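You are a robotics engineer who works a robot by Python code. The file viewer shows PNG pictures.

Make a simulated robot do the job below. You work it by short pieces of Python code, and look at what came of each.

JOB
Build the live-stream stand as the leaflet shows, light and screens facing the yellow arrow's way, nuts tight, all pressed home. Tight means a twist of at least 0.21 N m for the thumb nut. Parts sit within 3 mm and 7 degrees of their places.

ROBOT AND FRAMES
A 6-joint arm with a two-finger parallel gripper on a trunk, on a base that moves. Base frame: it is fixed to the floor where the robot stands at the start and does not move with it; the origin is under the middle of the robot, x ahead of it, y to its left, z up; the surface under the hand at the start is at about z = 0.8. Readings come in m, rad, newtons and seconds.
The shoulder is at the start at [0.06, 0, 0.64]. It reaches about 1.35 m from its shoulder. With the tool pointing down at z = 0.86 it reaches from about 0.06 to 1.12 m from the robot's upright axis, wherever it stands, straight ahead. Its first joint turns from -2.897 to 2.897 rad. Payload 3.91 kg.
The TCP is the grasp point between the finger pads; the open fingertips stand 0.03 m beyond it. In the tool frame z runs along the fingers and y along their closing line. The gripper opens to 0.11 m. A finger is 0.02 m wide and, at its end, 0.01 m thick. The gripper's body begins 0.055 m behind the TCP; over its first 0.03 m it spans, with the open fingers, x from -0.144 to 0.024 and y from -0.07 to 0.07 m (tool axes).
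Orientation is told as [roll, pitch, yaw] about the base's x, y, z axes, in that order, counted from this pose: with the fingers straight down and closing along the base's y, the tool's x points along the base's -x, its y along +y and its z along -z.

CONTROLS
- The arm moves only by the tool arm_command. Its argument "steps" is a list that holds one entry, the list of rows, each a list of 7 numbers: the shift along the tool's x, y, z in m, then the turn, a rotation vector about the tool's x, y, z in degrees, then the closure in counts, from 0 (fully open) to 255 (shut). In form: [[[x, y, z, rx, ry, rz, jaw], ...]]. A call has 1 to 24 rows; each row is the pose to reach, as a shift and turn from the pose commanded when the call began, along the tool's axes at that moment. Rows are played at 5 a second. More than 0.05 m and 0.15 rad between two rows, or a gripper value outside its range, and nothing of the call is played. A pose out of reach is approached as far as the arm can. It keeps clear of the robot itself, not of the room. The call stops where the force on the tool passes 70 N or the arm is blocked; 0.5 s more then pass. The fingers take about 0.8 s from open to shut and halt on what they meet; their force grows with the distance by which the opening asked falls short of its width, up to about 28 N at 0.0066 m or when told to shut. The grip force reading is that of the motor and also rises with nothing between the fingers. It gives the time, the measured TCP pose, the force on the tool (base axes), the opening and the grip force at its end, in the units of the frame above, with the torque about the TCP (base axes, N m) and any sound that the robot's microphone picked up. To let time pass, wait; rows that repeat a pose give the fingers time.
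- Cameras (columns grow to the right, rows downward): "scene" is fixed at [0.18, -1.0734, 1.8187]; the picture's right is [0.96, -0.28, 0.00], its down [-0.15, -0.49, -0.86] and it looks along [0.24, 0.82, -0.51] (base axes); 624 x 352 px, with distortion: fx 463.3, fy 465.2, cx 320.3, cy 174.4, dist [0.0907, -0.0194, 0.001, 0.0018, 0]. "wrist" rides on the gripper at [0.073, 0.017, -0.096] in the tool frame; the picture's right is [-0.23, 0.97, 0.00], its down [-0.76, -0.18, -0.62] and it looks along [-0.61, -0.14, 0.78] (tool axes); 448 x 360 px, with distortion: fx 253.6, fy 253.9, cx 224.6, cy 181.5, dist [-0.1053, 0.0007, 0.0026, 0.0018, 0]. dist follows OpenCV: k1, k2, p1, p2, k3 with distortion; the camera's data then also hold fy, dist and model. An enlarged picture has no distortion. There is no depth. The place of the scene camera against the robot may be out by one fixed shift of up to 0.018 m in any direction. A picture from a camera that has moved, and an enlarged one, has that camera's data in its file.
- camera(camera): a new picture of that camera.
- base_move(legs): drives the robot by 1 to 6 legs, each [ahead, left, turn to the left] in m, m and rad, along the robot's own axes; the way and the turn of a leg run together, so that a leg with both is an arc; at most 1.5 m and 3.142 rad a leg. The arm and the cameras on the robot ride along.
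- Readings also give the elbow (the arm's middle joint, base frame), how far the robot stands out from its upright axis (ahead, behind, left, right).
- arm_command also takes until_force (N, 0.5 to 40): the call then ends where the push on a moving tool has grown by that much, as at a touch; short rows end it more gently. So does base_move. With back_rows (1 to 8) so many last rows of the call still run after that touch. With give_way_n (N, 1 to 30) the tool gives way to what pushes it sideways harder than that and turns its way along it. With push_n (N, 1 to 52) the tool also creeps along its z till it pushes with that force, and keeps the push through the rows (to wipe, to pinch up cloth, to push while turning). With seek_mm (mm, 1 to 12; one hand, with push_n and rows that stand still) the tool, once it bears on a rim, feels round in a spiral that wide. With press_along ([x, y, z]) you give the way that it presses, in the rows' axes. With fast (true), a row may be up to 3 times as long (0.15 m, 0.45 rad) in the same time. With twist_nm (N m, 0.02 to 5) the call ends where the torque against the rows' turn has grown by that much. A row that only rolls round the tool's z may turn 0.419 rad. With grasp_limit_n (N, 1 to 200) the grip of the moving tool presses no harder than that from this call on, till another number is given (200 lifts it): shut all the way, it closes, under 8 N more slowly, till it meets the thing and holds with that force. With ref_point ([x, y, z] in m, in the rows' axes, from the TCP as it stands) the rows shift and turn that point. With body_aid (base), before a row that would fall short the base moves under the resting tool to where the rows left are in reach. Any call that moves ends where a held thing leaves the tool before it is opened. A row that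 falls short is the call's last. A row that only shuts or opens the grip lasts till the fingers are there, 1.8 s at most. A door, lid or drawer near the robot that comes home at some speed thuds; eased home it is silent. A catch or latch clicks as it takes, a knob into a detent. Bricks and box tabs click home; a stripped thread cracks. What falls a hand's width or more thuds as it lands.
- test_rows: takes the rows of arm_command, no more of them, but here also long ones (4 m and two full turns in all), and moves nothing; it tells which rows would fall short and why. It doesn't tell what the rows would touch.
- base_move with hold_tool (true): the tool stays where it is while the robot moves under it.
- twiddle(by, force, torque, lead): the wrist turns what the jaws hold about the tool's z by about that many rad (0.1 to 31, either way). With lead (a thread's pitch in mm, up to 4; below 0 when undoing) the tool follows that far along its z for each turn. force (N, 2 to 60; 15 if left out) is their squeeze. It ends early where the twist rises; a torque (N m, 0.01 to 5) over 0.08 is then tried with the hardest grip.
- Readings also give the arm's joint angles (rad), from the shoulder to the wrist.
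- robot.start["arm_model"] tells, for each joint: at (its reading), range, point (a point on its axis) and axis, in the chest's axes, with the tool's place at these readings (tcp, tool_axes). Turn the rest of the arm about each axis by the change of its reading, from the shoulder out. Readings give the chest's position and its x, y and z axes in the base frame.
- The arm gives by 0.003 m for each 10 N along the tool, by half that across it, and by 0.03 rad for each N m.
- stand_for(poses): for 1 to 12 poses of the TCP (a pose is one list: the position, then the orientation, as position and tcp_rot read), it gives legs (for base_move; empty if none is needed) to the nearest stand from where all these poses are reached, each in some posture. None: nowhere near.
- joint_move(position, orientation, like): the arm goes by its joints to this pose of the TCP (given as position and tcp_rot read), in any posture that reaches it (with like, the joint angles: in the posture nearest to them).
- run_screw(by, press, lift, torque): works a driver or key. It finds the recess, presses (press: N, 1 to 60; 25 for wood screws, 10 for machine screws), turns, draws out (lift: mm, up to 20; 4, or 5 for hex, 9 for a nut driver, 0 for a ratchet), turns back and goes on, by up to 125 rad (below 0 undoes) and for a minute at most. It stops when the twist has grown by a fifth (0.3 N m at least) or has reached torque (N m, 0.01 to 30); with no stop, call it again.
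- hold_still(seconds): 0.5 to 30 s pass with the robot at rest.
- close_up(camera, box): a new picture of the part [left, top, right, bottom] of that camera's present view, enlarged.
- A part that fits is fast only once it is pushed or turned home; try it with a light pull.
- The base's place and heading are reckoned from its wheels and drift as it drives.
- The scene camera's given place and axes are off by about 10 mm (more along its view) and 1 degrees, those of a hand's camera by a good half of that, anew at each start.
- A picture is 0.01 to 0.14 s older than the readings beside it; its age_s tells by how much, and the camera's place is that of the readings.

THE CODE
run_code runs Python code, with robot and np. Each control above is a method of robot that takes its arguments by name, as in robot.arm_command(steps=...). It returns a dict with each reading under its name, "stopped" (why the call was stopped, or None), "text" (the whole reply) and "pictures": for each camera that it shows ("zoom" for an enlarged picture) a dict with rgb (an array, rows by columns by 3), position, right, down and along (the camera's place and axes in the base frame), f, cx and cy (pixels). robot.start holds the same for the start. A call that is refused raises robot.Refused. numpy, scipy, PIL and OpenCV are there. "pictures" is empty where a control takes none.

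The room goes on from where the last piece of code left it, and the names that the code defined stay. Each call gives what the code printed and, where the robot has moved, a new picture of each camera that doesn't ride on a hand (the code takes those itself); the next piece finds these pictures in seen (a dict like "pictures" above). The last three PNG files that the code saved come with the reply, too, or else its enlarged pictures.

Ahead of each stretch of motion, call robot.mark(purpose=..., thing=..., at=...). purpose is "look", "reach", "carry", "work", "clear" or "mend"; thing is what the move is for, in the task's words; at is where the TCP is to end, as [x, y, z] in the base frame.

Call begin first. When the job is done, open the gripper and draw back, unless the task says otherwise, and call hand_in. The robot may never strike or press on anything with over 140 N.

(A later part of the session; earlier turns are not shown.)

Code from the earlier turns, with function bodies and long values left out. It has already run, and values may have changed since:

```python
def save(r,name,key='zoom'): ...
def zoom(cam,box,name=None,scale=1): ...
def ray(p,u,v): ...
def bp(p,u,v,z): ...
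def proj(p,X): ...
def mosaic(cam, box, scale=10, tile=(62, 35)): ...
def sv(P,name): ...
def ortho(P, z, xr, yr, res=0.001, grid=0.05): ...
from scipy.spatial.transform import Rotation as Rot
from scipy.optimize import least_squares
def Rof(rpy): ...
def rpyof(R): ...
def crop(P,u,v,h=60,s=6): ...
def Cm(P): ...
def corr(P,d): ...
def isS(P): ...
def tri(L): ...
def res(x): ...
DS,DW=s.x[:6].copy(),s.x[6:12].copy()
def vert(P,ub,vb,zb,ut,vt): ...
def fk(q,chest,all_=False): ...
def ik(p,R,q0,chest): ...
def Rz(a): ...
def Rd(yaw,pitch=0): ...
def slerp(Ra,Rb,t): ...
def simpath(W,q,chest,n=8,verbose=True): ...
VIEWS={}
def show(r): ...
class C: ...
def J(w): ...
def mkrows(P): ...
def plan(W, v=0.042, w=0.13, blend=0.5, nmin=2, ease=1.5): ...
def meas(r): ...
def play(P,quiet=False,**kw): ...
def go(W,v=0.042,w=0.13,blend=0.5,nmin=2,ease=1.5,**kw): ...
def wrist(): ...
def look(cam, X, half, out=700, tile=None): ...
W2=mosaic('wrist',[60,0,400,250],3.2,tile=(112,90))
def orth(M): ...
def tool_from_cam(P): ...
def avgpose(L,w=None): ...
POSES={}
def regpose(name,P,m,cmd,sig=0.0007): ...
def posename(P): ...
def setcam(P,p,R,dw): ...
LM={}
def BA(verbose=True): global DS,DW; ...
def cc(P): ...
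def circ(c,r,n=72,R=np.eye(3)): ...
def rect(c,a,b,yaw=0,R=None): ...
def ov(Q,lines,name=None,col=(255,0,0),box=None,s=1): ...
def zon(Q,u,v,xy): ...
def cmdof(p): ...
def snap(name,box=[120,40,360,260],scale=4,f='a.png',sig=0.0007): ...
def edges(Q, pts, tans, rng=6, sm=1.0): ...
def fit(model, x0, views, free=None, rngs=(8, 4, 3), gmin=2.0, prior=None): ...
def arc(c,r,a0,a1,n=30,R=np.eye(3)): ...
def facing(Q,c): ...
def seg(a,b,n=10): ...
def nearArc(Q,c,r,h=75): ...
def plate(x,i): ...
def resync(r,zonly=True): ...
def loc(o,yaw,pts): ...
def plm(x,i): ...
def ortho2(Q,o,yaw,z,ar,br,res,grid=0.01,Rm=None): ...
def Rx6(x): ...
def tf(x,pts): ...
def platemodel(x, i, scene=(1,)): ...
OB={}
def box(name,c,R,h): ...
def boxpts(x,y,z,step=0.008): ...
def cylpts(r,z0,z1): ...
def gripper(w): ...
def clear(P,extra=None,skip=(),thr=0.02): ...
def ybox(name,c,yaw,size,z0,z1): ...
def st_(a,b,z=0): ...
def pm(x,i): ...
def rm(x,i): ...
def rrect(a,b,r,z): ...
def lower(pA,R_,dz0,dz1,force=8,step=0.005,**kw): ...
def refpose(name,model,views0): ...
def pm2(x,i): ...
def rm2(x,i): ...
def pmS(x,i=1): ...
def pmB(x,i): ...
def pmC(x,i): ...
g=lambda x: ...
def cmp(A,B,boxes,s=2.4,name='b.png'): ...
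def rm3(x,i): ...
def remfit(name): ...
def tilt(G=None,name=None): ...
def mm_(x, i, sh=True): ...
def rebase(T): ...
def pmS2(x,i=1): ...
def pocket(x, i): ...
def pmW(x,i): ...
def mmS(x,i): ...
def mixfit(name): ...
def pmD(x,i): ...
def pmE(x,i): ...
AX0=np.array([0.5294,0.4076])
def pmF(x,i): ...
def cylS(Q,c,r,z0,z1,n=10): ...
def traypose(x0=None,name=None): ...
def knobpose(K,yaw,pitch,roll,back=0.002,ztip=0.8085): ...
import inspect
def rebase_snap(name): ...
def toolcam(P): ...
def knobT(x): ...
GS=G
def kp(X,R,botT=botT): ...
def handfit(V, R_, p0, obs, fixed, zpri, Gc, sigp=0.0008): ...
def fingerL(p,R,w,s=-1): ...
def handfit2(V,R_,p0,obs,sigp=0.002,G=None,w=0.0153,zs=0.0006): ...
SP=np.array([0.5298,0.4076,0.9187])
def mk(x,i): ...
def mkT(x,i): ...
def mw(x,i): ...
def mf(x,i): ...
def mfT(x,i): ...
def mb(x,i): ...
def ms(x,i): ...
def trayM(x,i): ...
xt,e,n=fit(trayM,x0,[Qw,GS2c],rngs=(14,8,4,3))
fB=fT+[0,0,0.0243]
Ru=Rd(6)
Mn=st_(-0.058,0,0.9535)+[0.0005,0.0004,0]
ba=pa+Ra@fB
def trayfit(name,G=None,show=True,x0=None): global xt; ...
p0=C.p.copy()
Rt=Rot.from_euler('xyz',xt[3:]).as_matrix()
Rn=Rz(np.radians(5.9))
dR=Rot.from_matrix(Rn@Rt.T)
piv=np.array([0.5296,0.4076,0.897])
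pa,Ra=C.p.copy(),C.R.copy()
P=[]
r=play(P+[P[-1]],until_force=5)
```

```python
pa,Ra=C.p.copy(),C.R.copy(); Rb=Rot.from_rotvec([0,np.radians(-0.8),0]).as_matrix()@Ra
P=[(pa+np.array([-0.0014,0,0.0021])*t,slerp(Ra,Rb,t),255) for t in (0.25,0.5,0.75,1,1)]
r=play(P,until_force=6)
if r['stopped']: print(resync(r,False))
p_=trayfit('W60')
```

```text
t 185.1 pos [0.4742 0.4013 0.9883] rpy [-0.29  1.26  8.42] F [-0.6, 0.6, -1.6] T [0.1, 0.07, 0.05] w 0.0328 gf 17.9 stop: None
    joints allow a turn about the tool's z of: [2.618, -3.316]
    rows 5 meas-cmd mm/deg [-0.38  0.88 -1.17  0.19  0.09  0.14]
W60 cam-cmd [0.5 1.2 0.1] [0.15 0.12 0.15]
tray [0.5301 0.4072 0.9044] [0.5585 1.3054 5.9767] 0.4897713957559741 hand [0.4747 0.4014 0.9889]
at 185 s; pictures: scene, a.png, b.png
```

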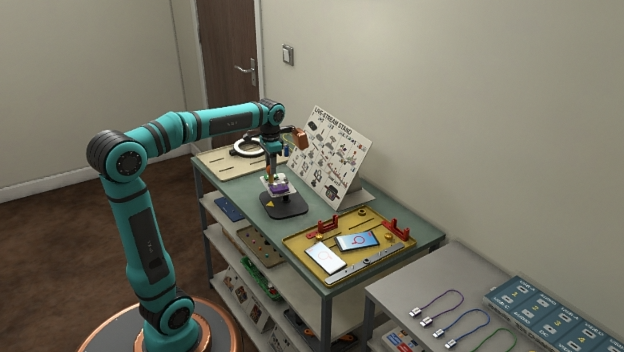

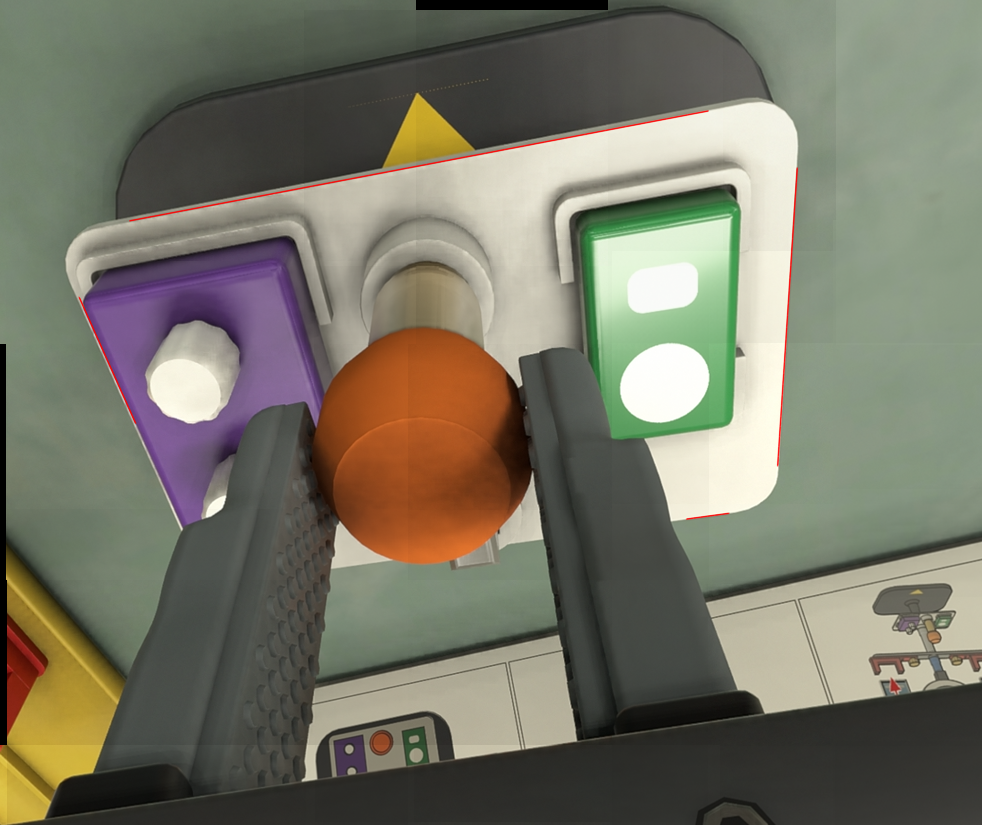

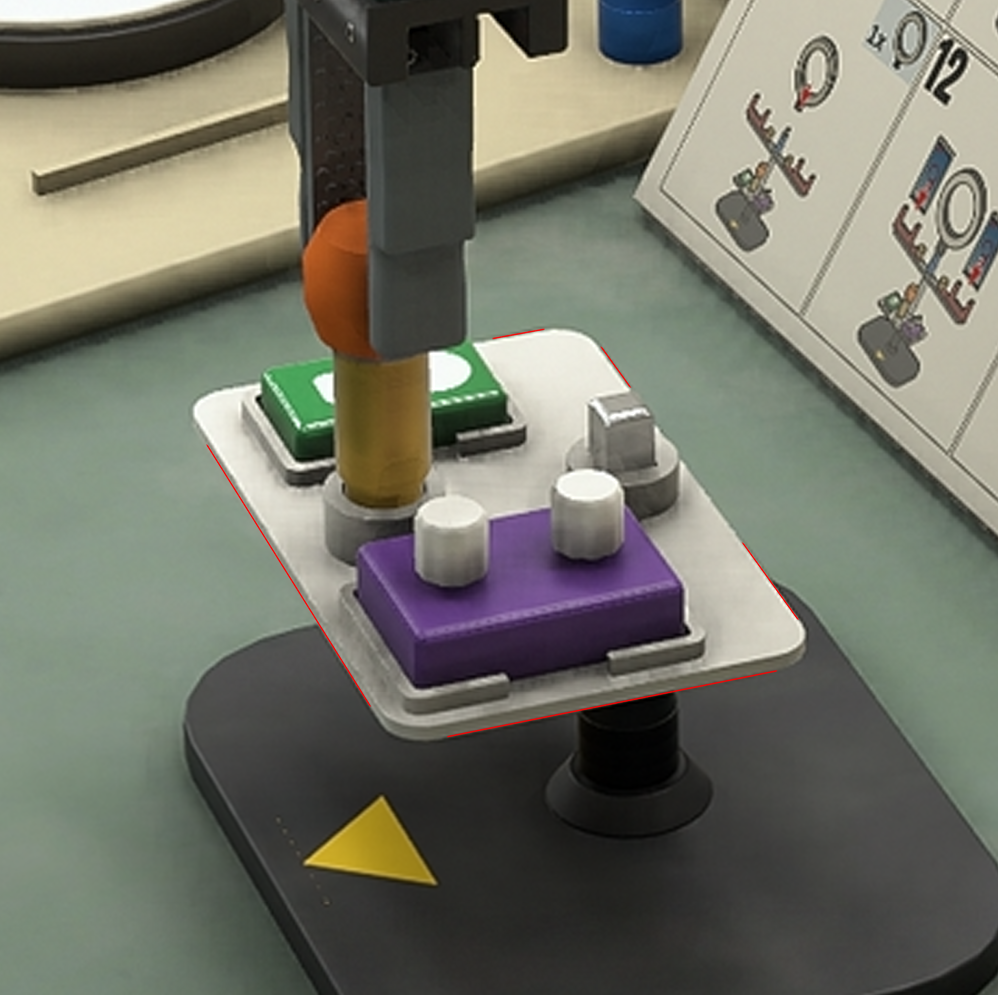

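```python
GP=np.array([0.6027,0.8690,0.916])
G=look('scene',[0.61,0.84,0.87],24,900); sv(G,'a.png')
V2=VIEWS.get('W2',None); print(type(globals().get('W2')))
try:
    sv(W2,'b.png'); print(W2['rgb'].shape)
except Exception as e: print(e)
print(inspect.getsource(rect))
```

```text
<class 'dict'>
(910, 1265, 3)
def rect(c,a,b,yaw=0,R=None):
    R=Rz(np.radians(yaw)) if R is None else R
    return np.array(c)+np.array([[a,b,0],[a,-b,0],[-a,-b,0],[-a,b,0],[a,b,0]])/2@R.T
at 185 s; pictures: a.png, b.png
```

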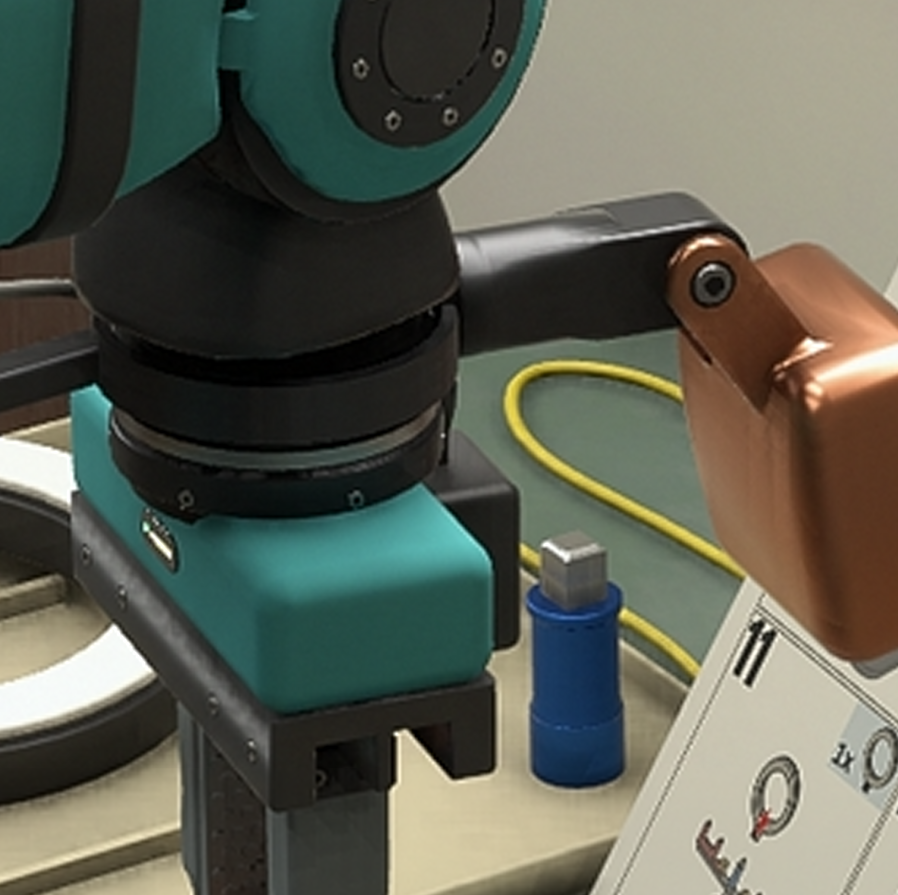

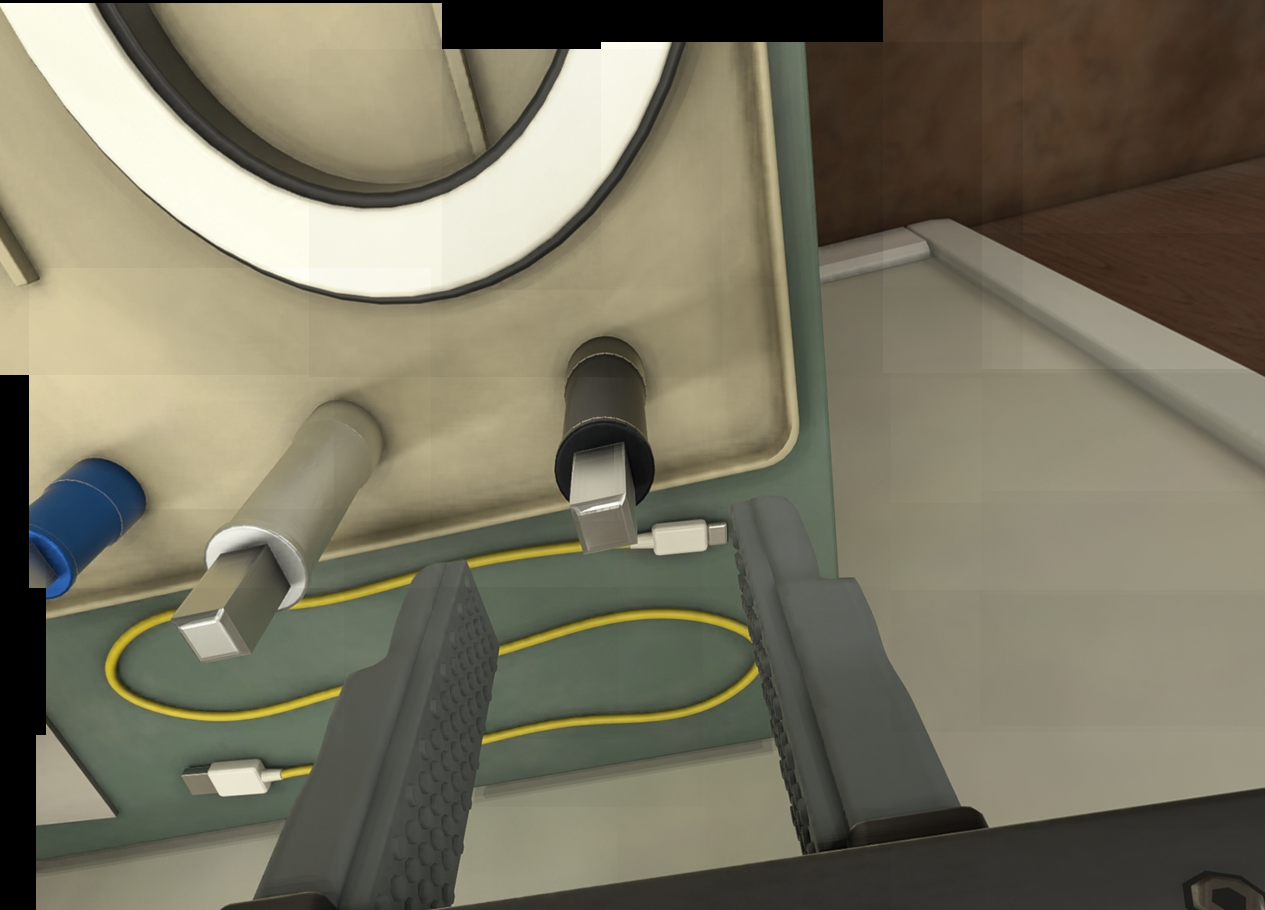

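```python
OB['mic']=(st_(-0.058,0,0.936),Rz(np.radians(6)),np.array([0.0175,0.0175,0.041]))
OB['knob1']=(st_(-0.042,-0.048,0.918),Rz(np.radians(6)),np.array([0.025,0.009,0.008]))
OB['blue']=(np.array([0.6285,0.787,0.835]),np.eye(3),np.array([0.012,0.012,0.032]))
OB['grey']=(np.array([0.6027,0.869,0.86]),np.eye(3),np.array([0.012,0.012,0.056]))
robot.mark(purpose='clear',thing='foam',at=(C.p+[0,0,0.035]).tolist())
r=play([(C.p,C.R,J(0.046))],grasp_limit_n=200)
RG_=Rd(18); pG=np.array([GP[0],GP[1],0.9205]); hov=pG+[0,0,0.04]
W=[(C.p+[0,0.002,0.042],None,J(0.046)),([0.53,0.70,1.02],RG_,J(0.032)),(hov+[-0.004,-0.012,0.018],RG_,J(0.03))]
P=plan(W,blend=0.5)+[(hov+[-0.001,-0.004,0.008],RG_,J(0.03)),(hov+[0,-0.001,0.002],RG_,J(0.03)),(hov,RG_,J(0.03)),(hov,RG_,J(0.03))]; clear(P,thr=0.025)
robot.mark(purpose='reach',thing='grey pole',at=pG.tolist())
r=play(P)
V=snap('W61',box=[110,60,350,260],scale=4,f=None); Q=cc(V)
def sq(c,a,yaw,n=8,R=None):
    p=rect(c,a,a,yaw,R); return [seg(p[i],p[i+1],n) for i in range(4)]
ov(Q,sq(GP,0.009,18)+[circ([GP[0],GP[1],0.888],0.0115),circ([GP[0],GP[1],0.804],0.0115)],'a.png')
G=look('scene',st_(-0.03,0,0.9),30,1000); sv(G,'b.png')
```

```text
t 185.7 pos [0.4742 0.4005 0.9891] rpy [-0.29  1.26  8.54] F [0.9, -0.1, 0.6] T [-0.03, 0.01, 0.0] w 0.047 gf 0.0 stop: None
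    mean force: [0.23, 0.16, -0.88] | joints allow a turn about the tool's z of: [2.618, -3.316]
    rows 1 meas-cmd mm/deg [-0.38  0.08 -0.37  0.19  0.09  0.25]
rows 18 clear: {'fingers-mic': (5, 0), 'fingers-grey': (15, 16)}
   end q [-0.92  0.58  0.98  0.    1.58  0.6 ] max step 0.10 err 0.0000 margin 0.40
t 189.9 pos [0.6021 0.8691 0.9623] rpy [ 0.11  0.06 17.99] F [-0.1, 0.8, 0.4] T [0.02, 0.02, 0.0] w 0.0314 gf 0.1 stop: None
    joints allow a turn about the tool's z of: [2.269, -3.491]
    rows 18 meas-cmd mm/deg [-0.6   0.1   1.8   0.09  0.09 -0.01]
W61 cam-cmd [ 1.2 -0.6  3.3] [ 0.02  0.1  -0.02]
at 190 s; pictures: scene, a.png, b.png
```

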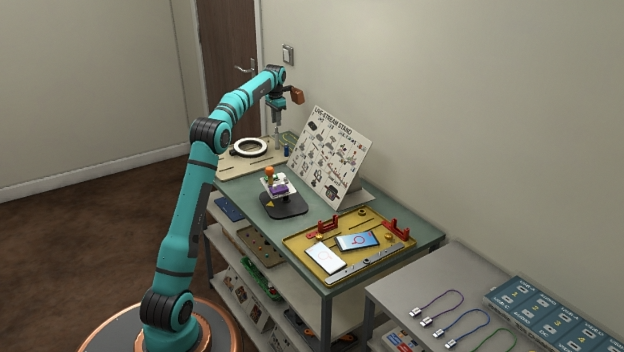

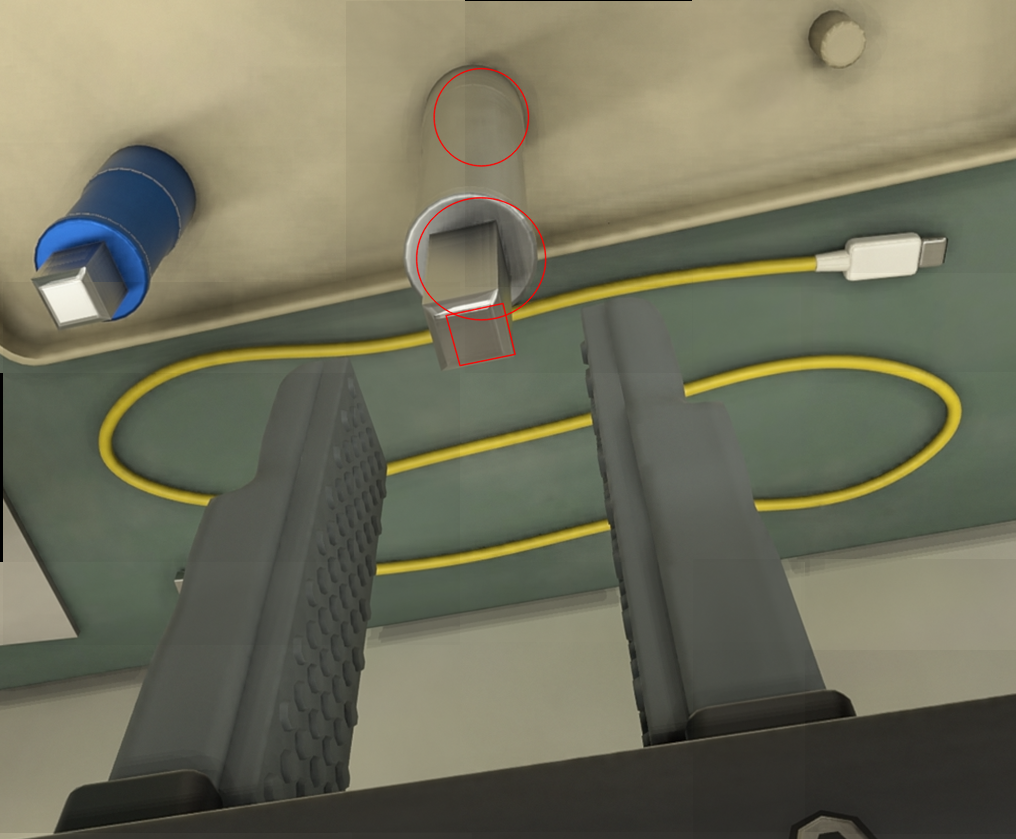

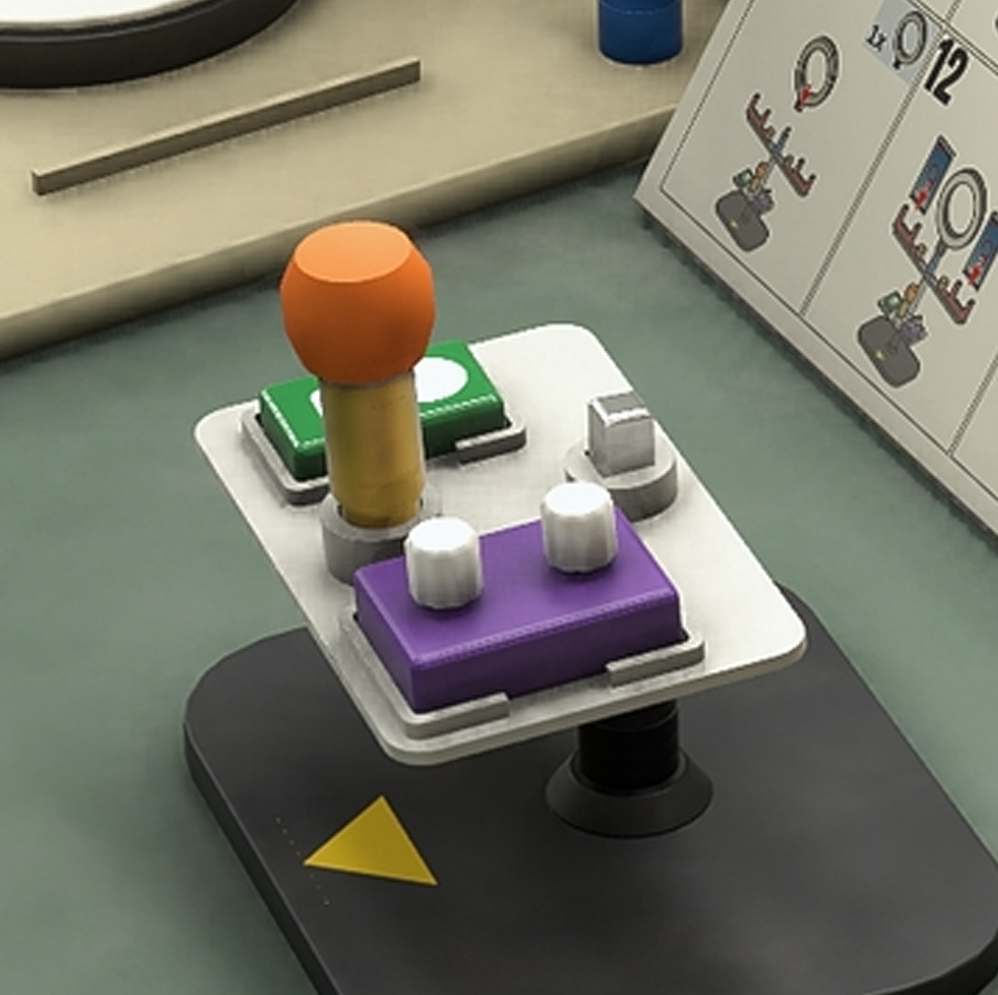

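```python
V61=VIEWS['W61']; Q61=cc(V61); GS3=G; G3=cc(GS3)
def trayS(x,i): return trayM(x,1)
xs3,e,n=fit(trayS,np.r_[0.5297,0.4074,0.9042,np.radians([1.5,-2.5,5.9])],[G3],free=[3,4,5],rngs=(10,6,3)); print('tray now',np.degrees(xs3[3:]),e)
xs0,e,n=fit(trayS,np.r_[0.5297,0.4074,0.9042,np.radians([0,-2.5,5.9])],[cc(GS)],free=[3,4,5],rngs=(10,6,3)); print('tray before knobs',np.degrees(xs0[3:]),e)
Gp=cc(look('scene',[0.61,0.84,0.87],24,900))
def poleM(x,i):
    c=np.array([x[0],x[1],0]); 
    if i==0:
        return [arc(c+[0,0,x[2]],x[3],110,290),arc(c+[0,0,0.804],x[4],140,250)]
    return cylS(Gp,c,x[4],0.806,0.82,6)+[nearArc(Gp,c+[0,0,0.804],x[4],60)]
xg,e,n=fit(poleM,[0.6022,0.8672,0.888,0.0118,0.0118],[Q61,Gp],rngs=(8,4,3)); print(xg,e)
ov(Q61,poleM(xg,0)+sq([xg[0],xg[1],0.916],0.009,18)+sq([xg[0],xg[1],0.888],0.012,18),'a.png',box=[0,0,650,450],s=1.6)
ov(Gp,poleM(xg,1)+sq([xg[0],xg[1],0.916],0.009,18)+[circ([xg[0],xg[1],xg[2]],xg[3])],'b.png')
```

```text
tray now [ 1.0703 -3.7734  5.367 ] 0.8095185234511073
tray before knobs [-0.2432 -3.0655  4.9318] 1.074777900344808
[0.6023 0.8672 0.8883 0.0117 0.0119] 0.2712281188225514
at 190 s; pictures: a.png, b.png
```

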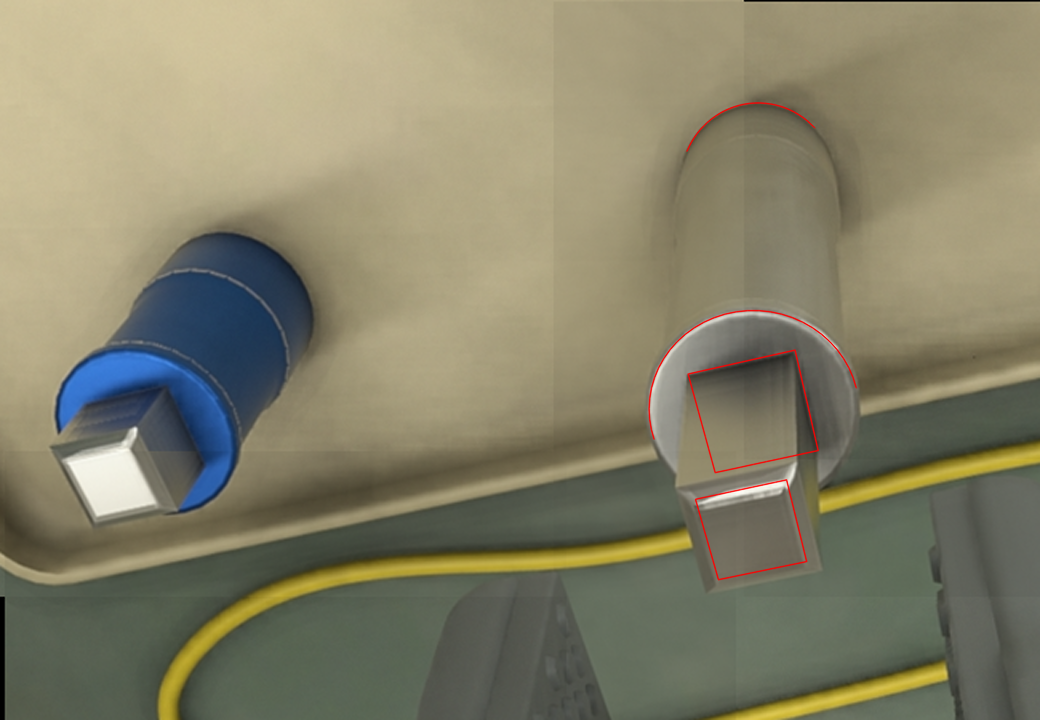

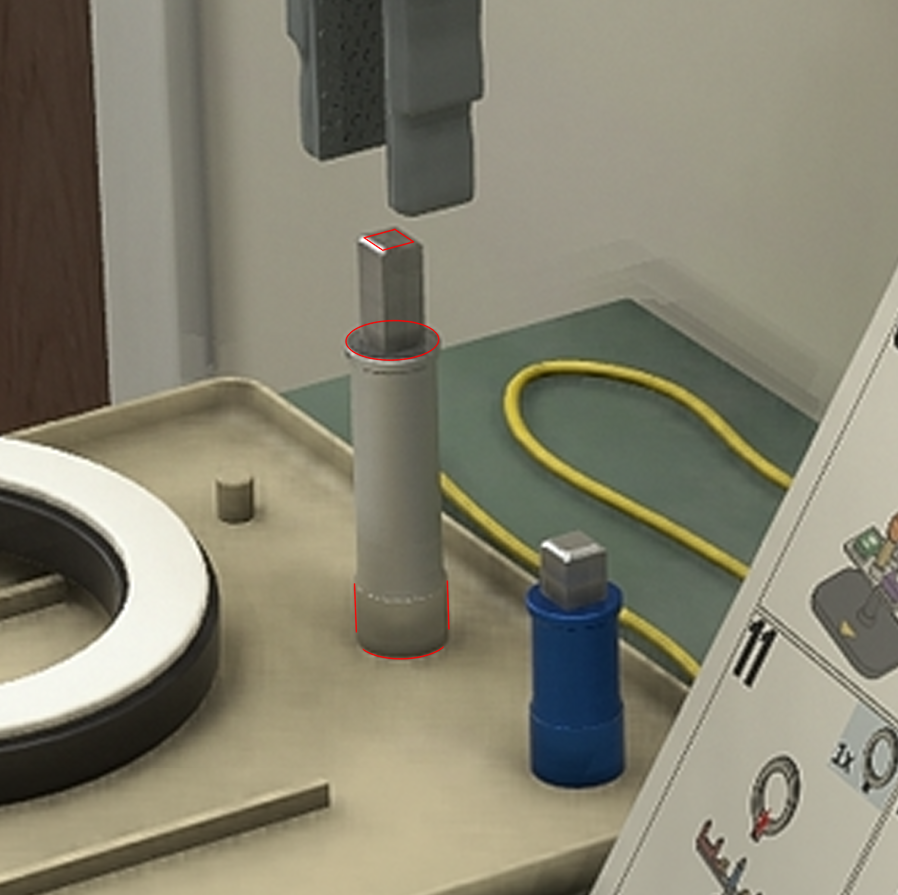

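```python
GP=np.array([0.6023,0.8672,0.9158]); print(POSES['W61']['p']-C.p)
C.p=C.p+[0,0,0.0018]
Ru=Rd(6); pH=np.array([0.5297,0.4075,0.9036+0.03]); hov=pH+[0,0,0.021]
jw=J(0.017)
W=[(C.p+[-0.02,-0.04,0.03],None,jw),([0.535,0.50,1.0],Ru,jw),(hov+[0.001,0.010,0.016],Ru,jw)]
P=plan(W,blend=0.5)+[(hov+[0,0.004,0.008],Ru,jw),(hov+[0,0.001,0.002],Ru,jw),(hov,Ru,jw),(hov,Ru,jw)]; clear(P,thr=0.025)
robot.mark(purpose='mend',thing='tray',at=pH.tolist())
r=play(P)
V=snap('W62',box=[110,60,350,260],scale=4,f=None); Q=setcam(V,C.p,POSES['W62']['R'],DW)
ov(Q,sq(SP,0.009,6)+[circ(SP-[0,0,0.0151],0.013)],'a.png')
G=look('scene',st_(-0.0,0,0.92),20,900); ov(cc(G),fingerL(C.p,C.R,0.017)+sq(SP,0.009,6),'b.png')
```

```text
[ 0.0003 -0.0003  0.0025]
rows 17 clear: {'fingers-black': (6, 15), 'fingers-remote': (23, 15), 'fingers-mixer': (9, 15), 'fingers-knob1': (22, 15), 'fingers-grey': (24, 0)}
   end q [-0.49 -0.08  1.87 -0.    1.35  0.39] max step 0.10 err 0.0000 margin 0.43
t 193.5 pos [0.5292 0.4078 0.9536] rpy [ 0.11 -0.11  5.84] F [0.3, -0.3, 0.4] T [-0.02, 0.0, 0.0] w 0.0172 gf 0.0 stop: None
    joints allow a turn about the tool's z of: [2.618, -3.316]
    rows 17 meas-cmd mm/deg [-0.5   0.3  -1.    0.13 -0.1  -0.16]
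W62 cam-cmd [ 0.2  0.6 -2. ] [ 0.04 -0.09 -0.15]
at 193 s; pictures: scene, a.png, b.png
```

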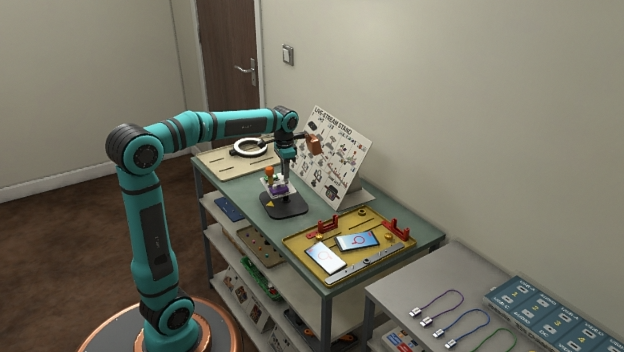

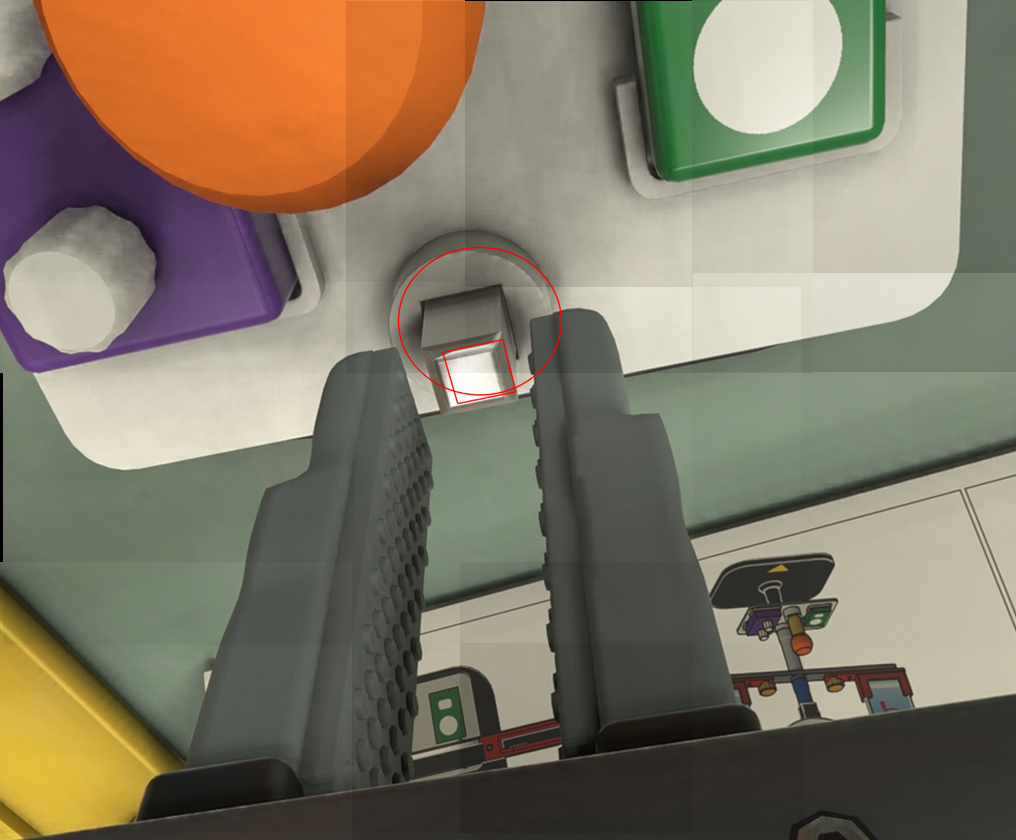

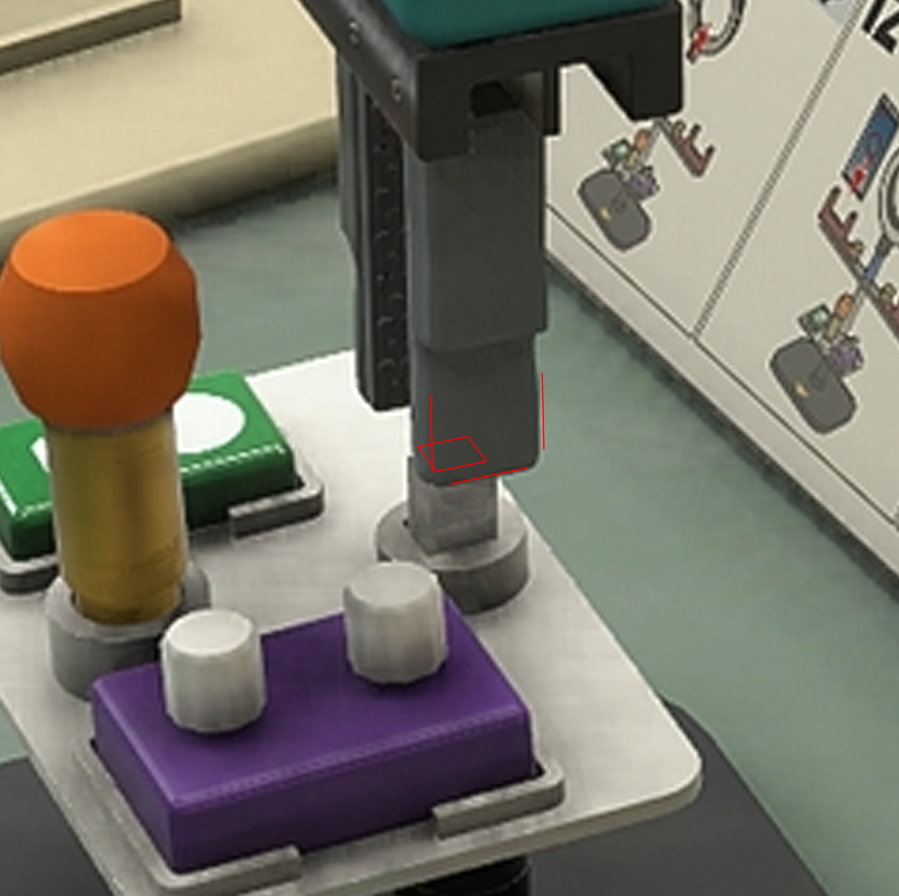

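```python
C.p=C.p+[-0.0007,0.0006,-0.0015]
tg=np.array([0.5305,0.4076,0])
P=[(tg+[0,0,z],Ru,jw) for z in [0.949,0.944,0.940,0.9375,0.936,0.9345,0.933,0.9315,0.930,0.9285,0.927,0.9255,0.924,0.9225,0.921]]
r=play(P,until_force=18)
if r['stopped']: print(resync(r,True))
def trayscene(name=None,x0=None,free=[3,4,5]):
    G=cc(look('scene',st_(-0.03,0,0.9),30,1000)); best=None
    for pit in (-3.5,-1.5,0.5):
        x,e,n=fit(trayS,np.r_[0.5297,0.4074,0.9038,np.radians([0.5,pit,5.9])],[G],free=free,rngs=(8,5,3))
        if best is None or e<best[1]: best=(x,e)
    print('tray',np.degrees(best[0][3:]),best[1])
    if name: ov(G,trayS(best[0],0),name)
    return best[0]
x=trayscene('b.png'); V=snap('W63',box=[110,60,350,260],scale=4,f='a.png')
```

```text
t 196.7 pos [0.5308 0.4067 0.9332] rpy [ 0.17 -0.52  5.79] F [0.6, 0.2, 1.9] T [0.04, -0.04, 0.01] w 0.0171 gf 0.3 stop: stopped in row 13: the force on the tool changed by as much as was asked; the commanded pose now lies on the row's line, as far along as the tool got
    joints allow a turn about the tool's z of: [2.618, -3.316] | stopped in row 13: the force on the tool changed by as much as was asked; the commanded pose now lies on the row's line, as far along as the tool got
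    rows 15 meas-cmd mm/deg [ 0.3  -0.9  12.2   0.22 -0.5  -0.21]
[0.5314 0.4069 0.9342]
tray [ 0.8106 -0.5133  5.8631] 0.7765516900626511
W63 cam-cmd [ 1.5 -0.5  1.6] [ 0.22 -0.54 -0.11]
at 197 s; pictures: scene, b.png, a.png
```

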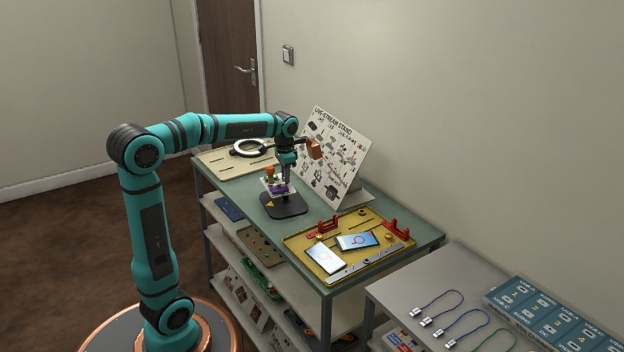

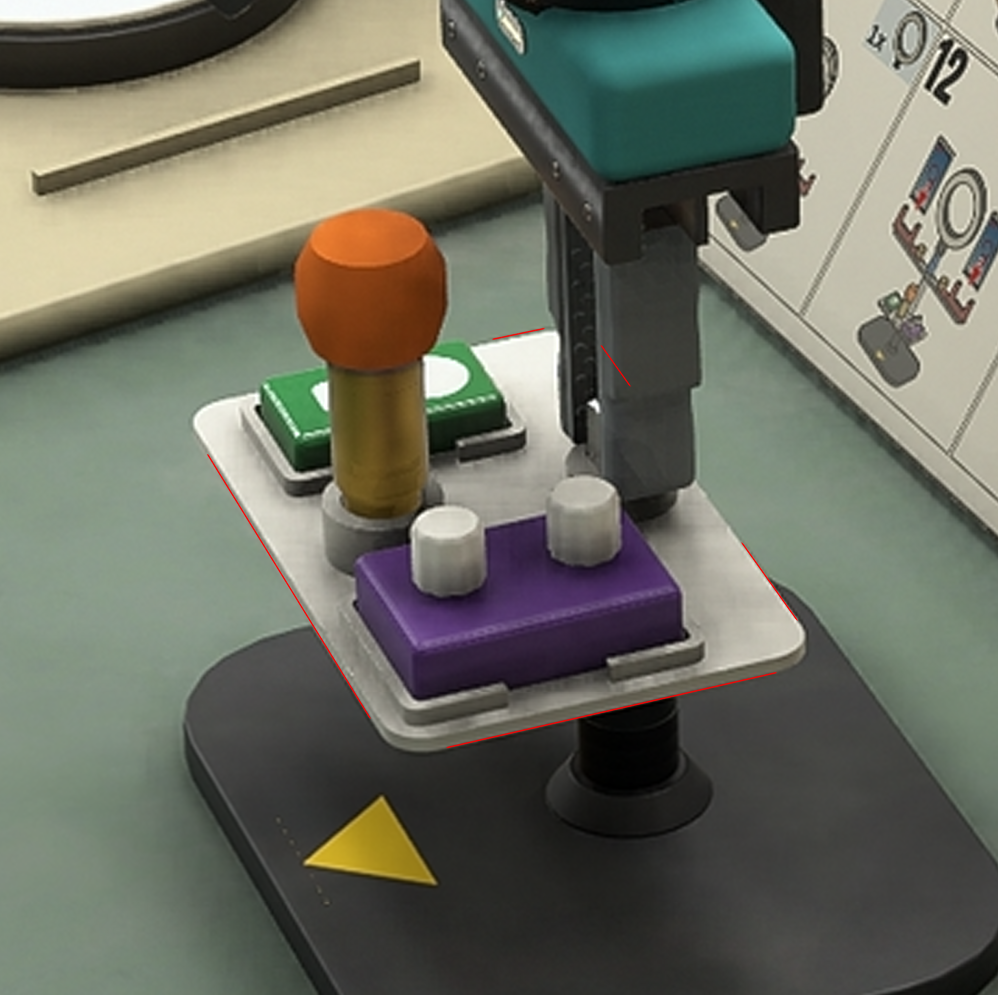

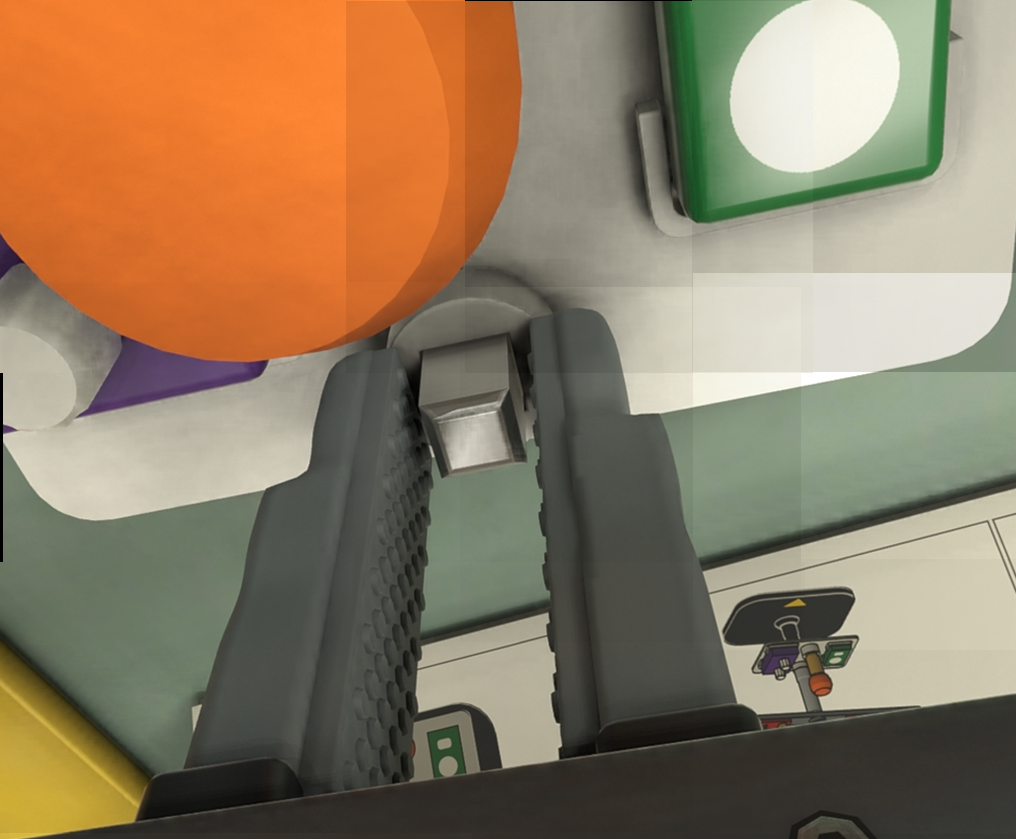

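```python
r=play([(C.p,C.R,jw)]*4,push_n=28); print(r['text'][-400:])
x=trayscene()
resync(r,True); print(C.p)
```

```text
t 197.6 pos [0.5306 0.4065 0.933 ] rpy [ 0.34 -0.29  5.96] F [1.7, 1.0, 28.1] T [-0.07, -0.05, -0.01] w 0.0171 gf 0.1 stop: None
    mean force: [1.85, 0.5, 17.25] | joints allow a turn about the tool's z of: [2.618, -3.316]
    rows 4 meas-cmd mm/deg [ 0.1  -1.1  -0.62  0.37 -0.25 -0.04]
_width: 0.0171
finger_force: 0.1
joint angles: [-0.494, -0.077, 0.0, 1.904, 0.005, 1.306, 0.387]
elbow: [0.0492, 0.1494, 1.2355]
joints allow a turn about the tool's z of: [2.618, -3.316]
robot x, y, heading: [-0.0069, 0.1474, -0.003]
stands out: [0.687, 0.305, 0.32, 0.305]
chest position: [0.0511, 0.1503, 0.6403]
chest axes: [[1.0, -0.0027, -0.0013], [0.0027, 1.0, -0.0003], [0.0013, 0.0003, 1.0]]
tray [ 1.132  -0.3117  5.9219] 0.6102937947334889
[0.5305 0.4076 0.9251]
at 198 s; pictures: scene, 2246_zoom.png, 2248_zoom.png, 2249_zoom.png
```

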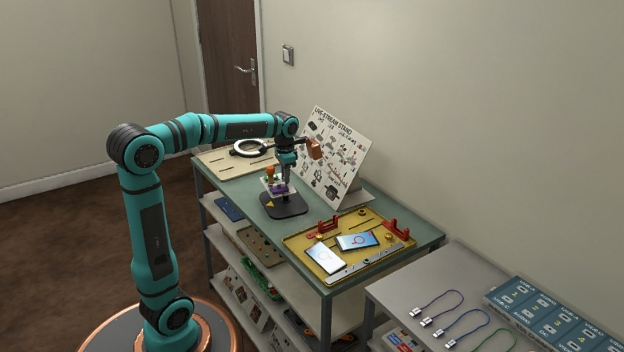

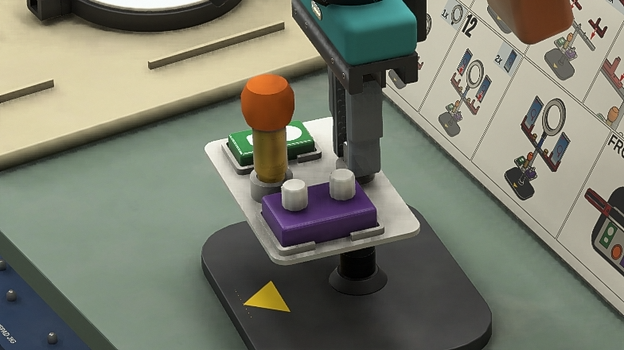

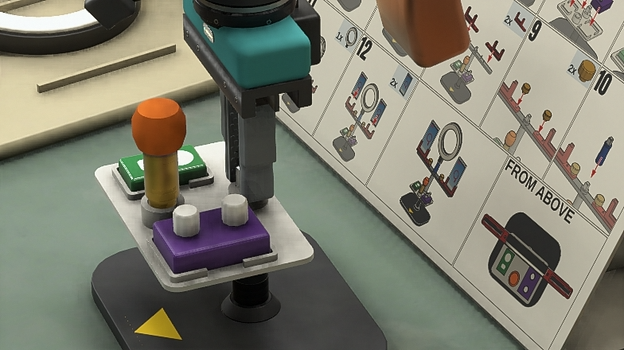

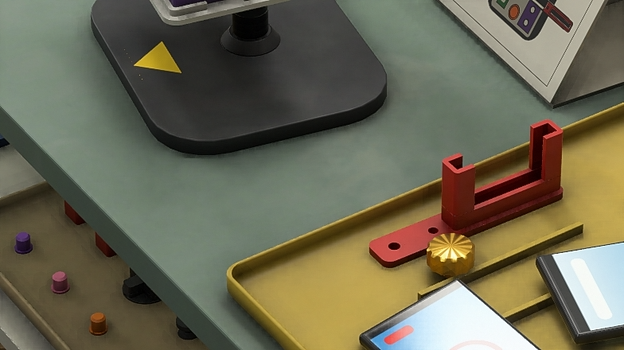

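```python
p0=C.p.copy()
robot.mark(purpose='clear',thing='tray',at=[0.5305,0.4076,0.955])
r=play([(p0+[0,0,z],Ru,jw) for z in (0.005,0.011,0.018,0.027,0.033,0.033)])
x=trayscene('b.png'); V=snap('W64',box=[110,60,350,260],scale=4,f='a.png')
```

```text
t 199.5 pos [0.5284 0.4082 0.9543] rpy [ 0.4  -0.06  5.9 ] F [0.4, 0.5, 0.4] T [-0.02, 0.03, 0.04] w 0.0172 gf 0.1 stop: None
    joints allow a turn about the tool's z of: [2.618, -3.316]
    rows 6 meas-cmd mm/deg [-2.1   0.6  -3.83  0.4  -0.02 -0.1 ]
tray [ 0.8761 -0.2857  5.9241] 0.6015610971102708
W64 cam-cmd [ 2.1  0.1 -2. ] [ 0.35 -0.05 -0.12]
at 200 s; pictures: scene, b.png, a.png
```

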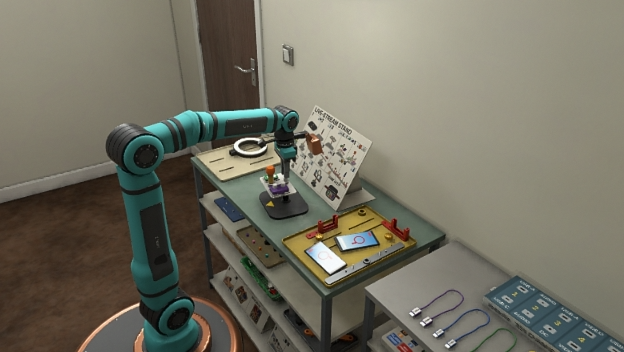

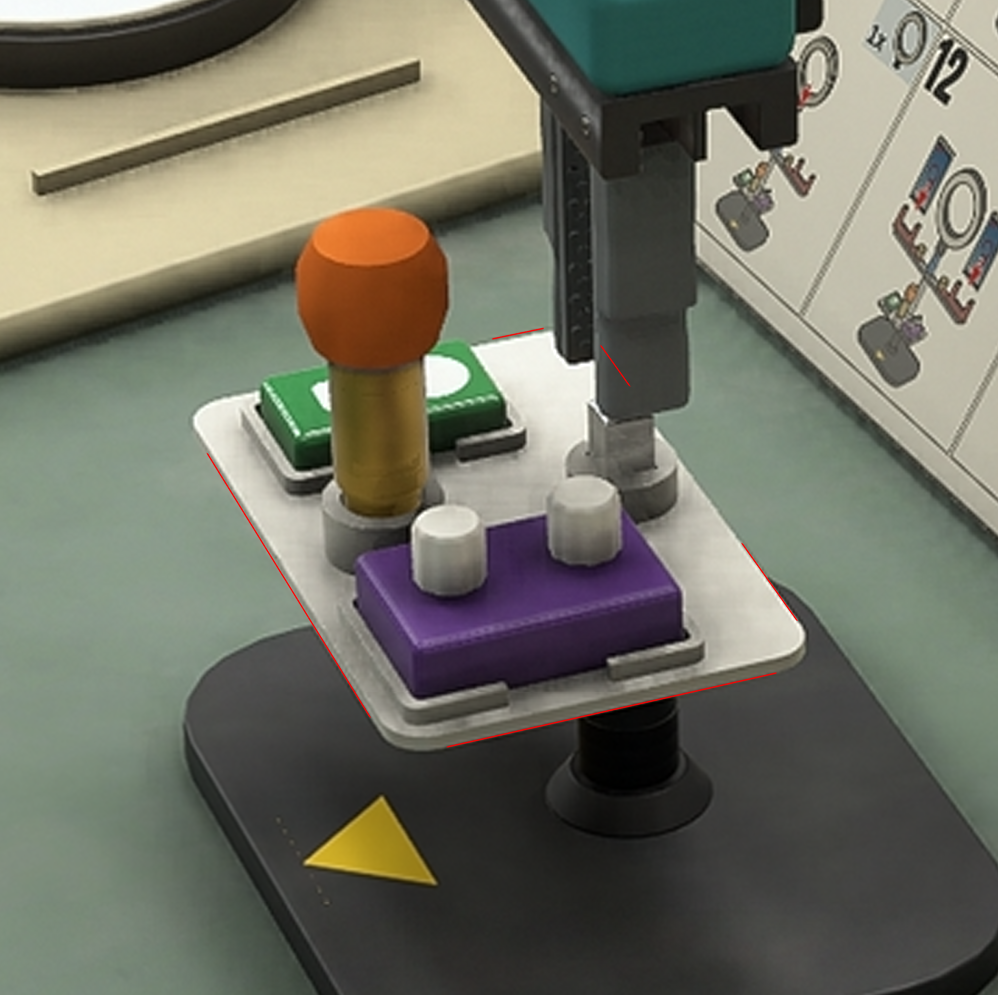

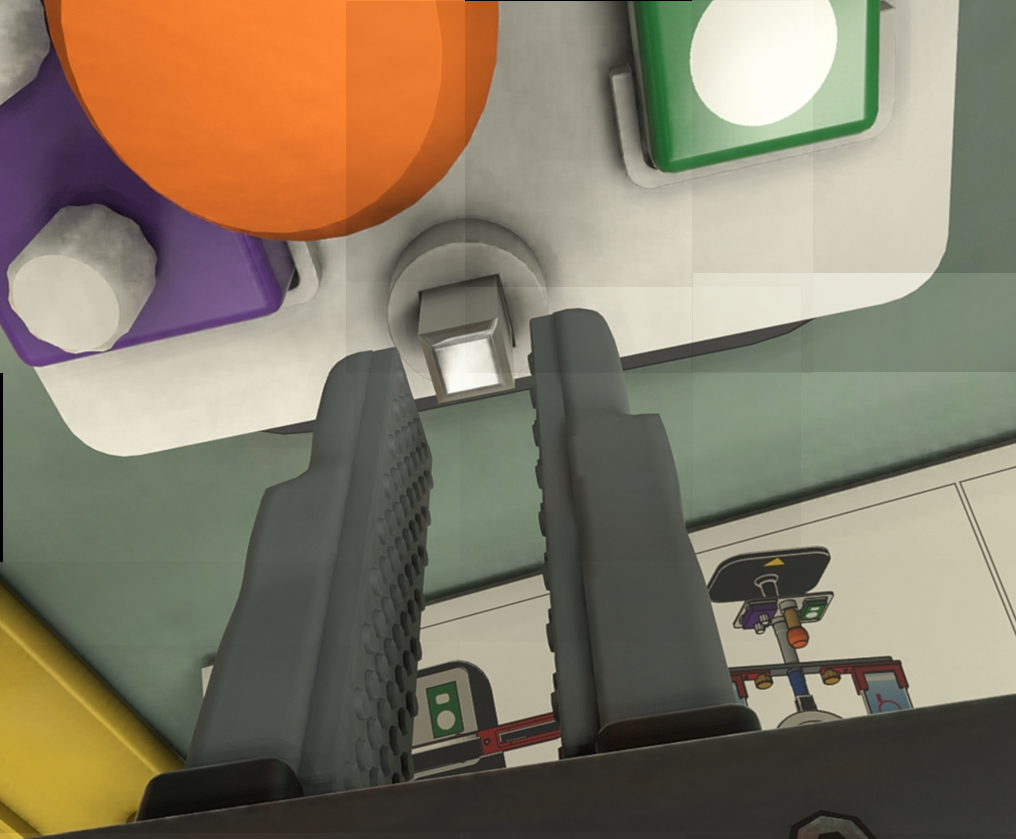

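```python
V64=VIEWS['W64']; v=POSES['W64']
def hubfit(V,R_,p0,zs=None):
    def m(x,i):
        return [arc(np.array([0.5297,0.4075,0.9036])-(x-p0),0.013,125,245)]+sq(SP-(x-p0),0.0118,5.9,5)[2:3]
    Q=setcam(V,p0,R_,DW)
    x,e,n=fit(lambda x,i:m(x,i)[:1],p0,[Q],free=[0,1],rngs=(14,6,3)); ov(Q,m(x,0),'a.png',box=[250,150,750,550],s=2); return x,e
p0=np.array([v['p'][0],v['p'][1],0.9552]); ph,e=hubfit(V64,v['R'],p0); print(ph,e,C.p)
C.p=ph.copy(); C.R=orth(C.R+v['R'])
tg=st_(0.0045,0,0.9278); tg[:2]+=np.array([0.5297,0.4075])-np.array(AX0[:2]); print(AX0,tg)
robot.mark(purpose='work',thing='tray',at=tg.tolist())
jw=J(0.034)
P=[(np.r_[tg[:2],z],Ru,jw) for z in (0.952,0.947,0.940,0.934,0.930,0.9278,0.9278)]
r=play(P,until_force=4)
V=snap('W65',box=[110,60,350,260],scale=4,f='b.png')
```

```text
[0.5304 0.4089 0.9552] 0.37333816054748226 [0.5305 0.4076 0.9581]
[0.5294 0.4076] [0.5342 0.408  0.9278]
t 201.4 pos [0.535  0.407  0.9285] rpy [-0.06  0.34  5.9 ] F [0.1, -0.1, 0.2] T [-0.02, -0.02, 0.0] w 0.034 gf 0.1 stop: None
    joints allow a turn about the tool's z of: [2.618, -3.316]
    rows 7 meas-cmd mm/deg [ 0.83 -0.98  0.7  -0.09  0.34 -0.1 ]
W65 cam-cmd [ 1.3 -0.8  1.7] [-0.21  0.25 -0.07]
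at 201 s; pictures: scene, a.png, b.png
```

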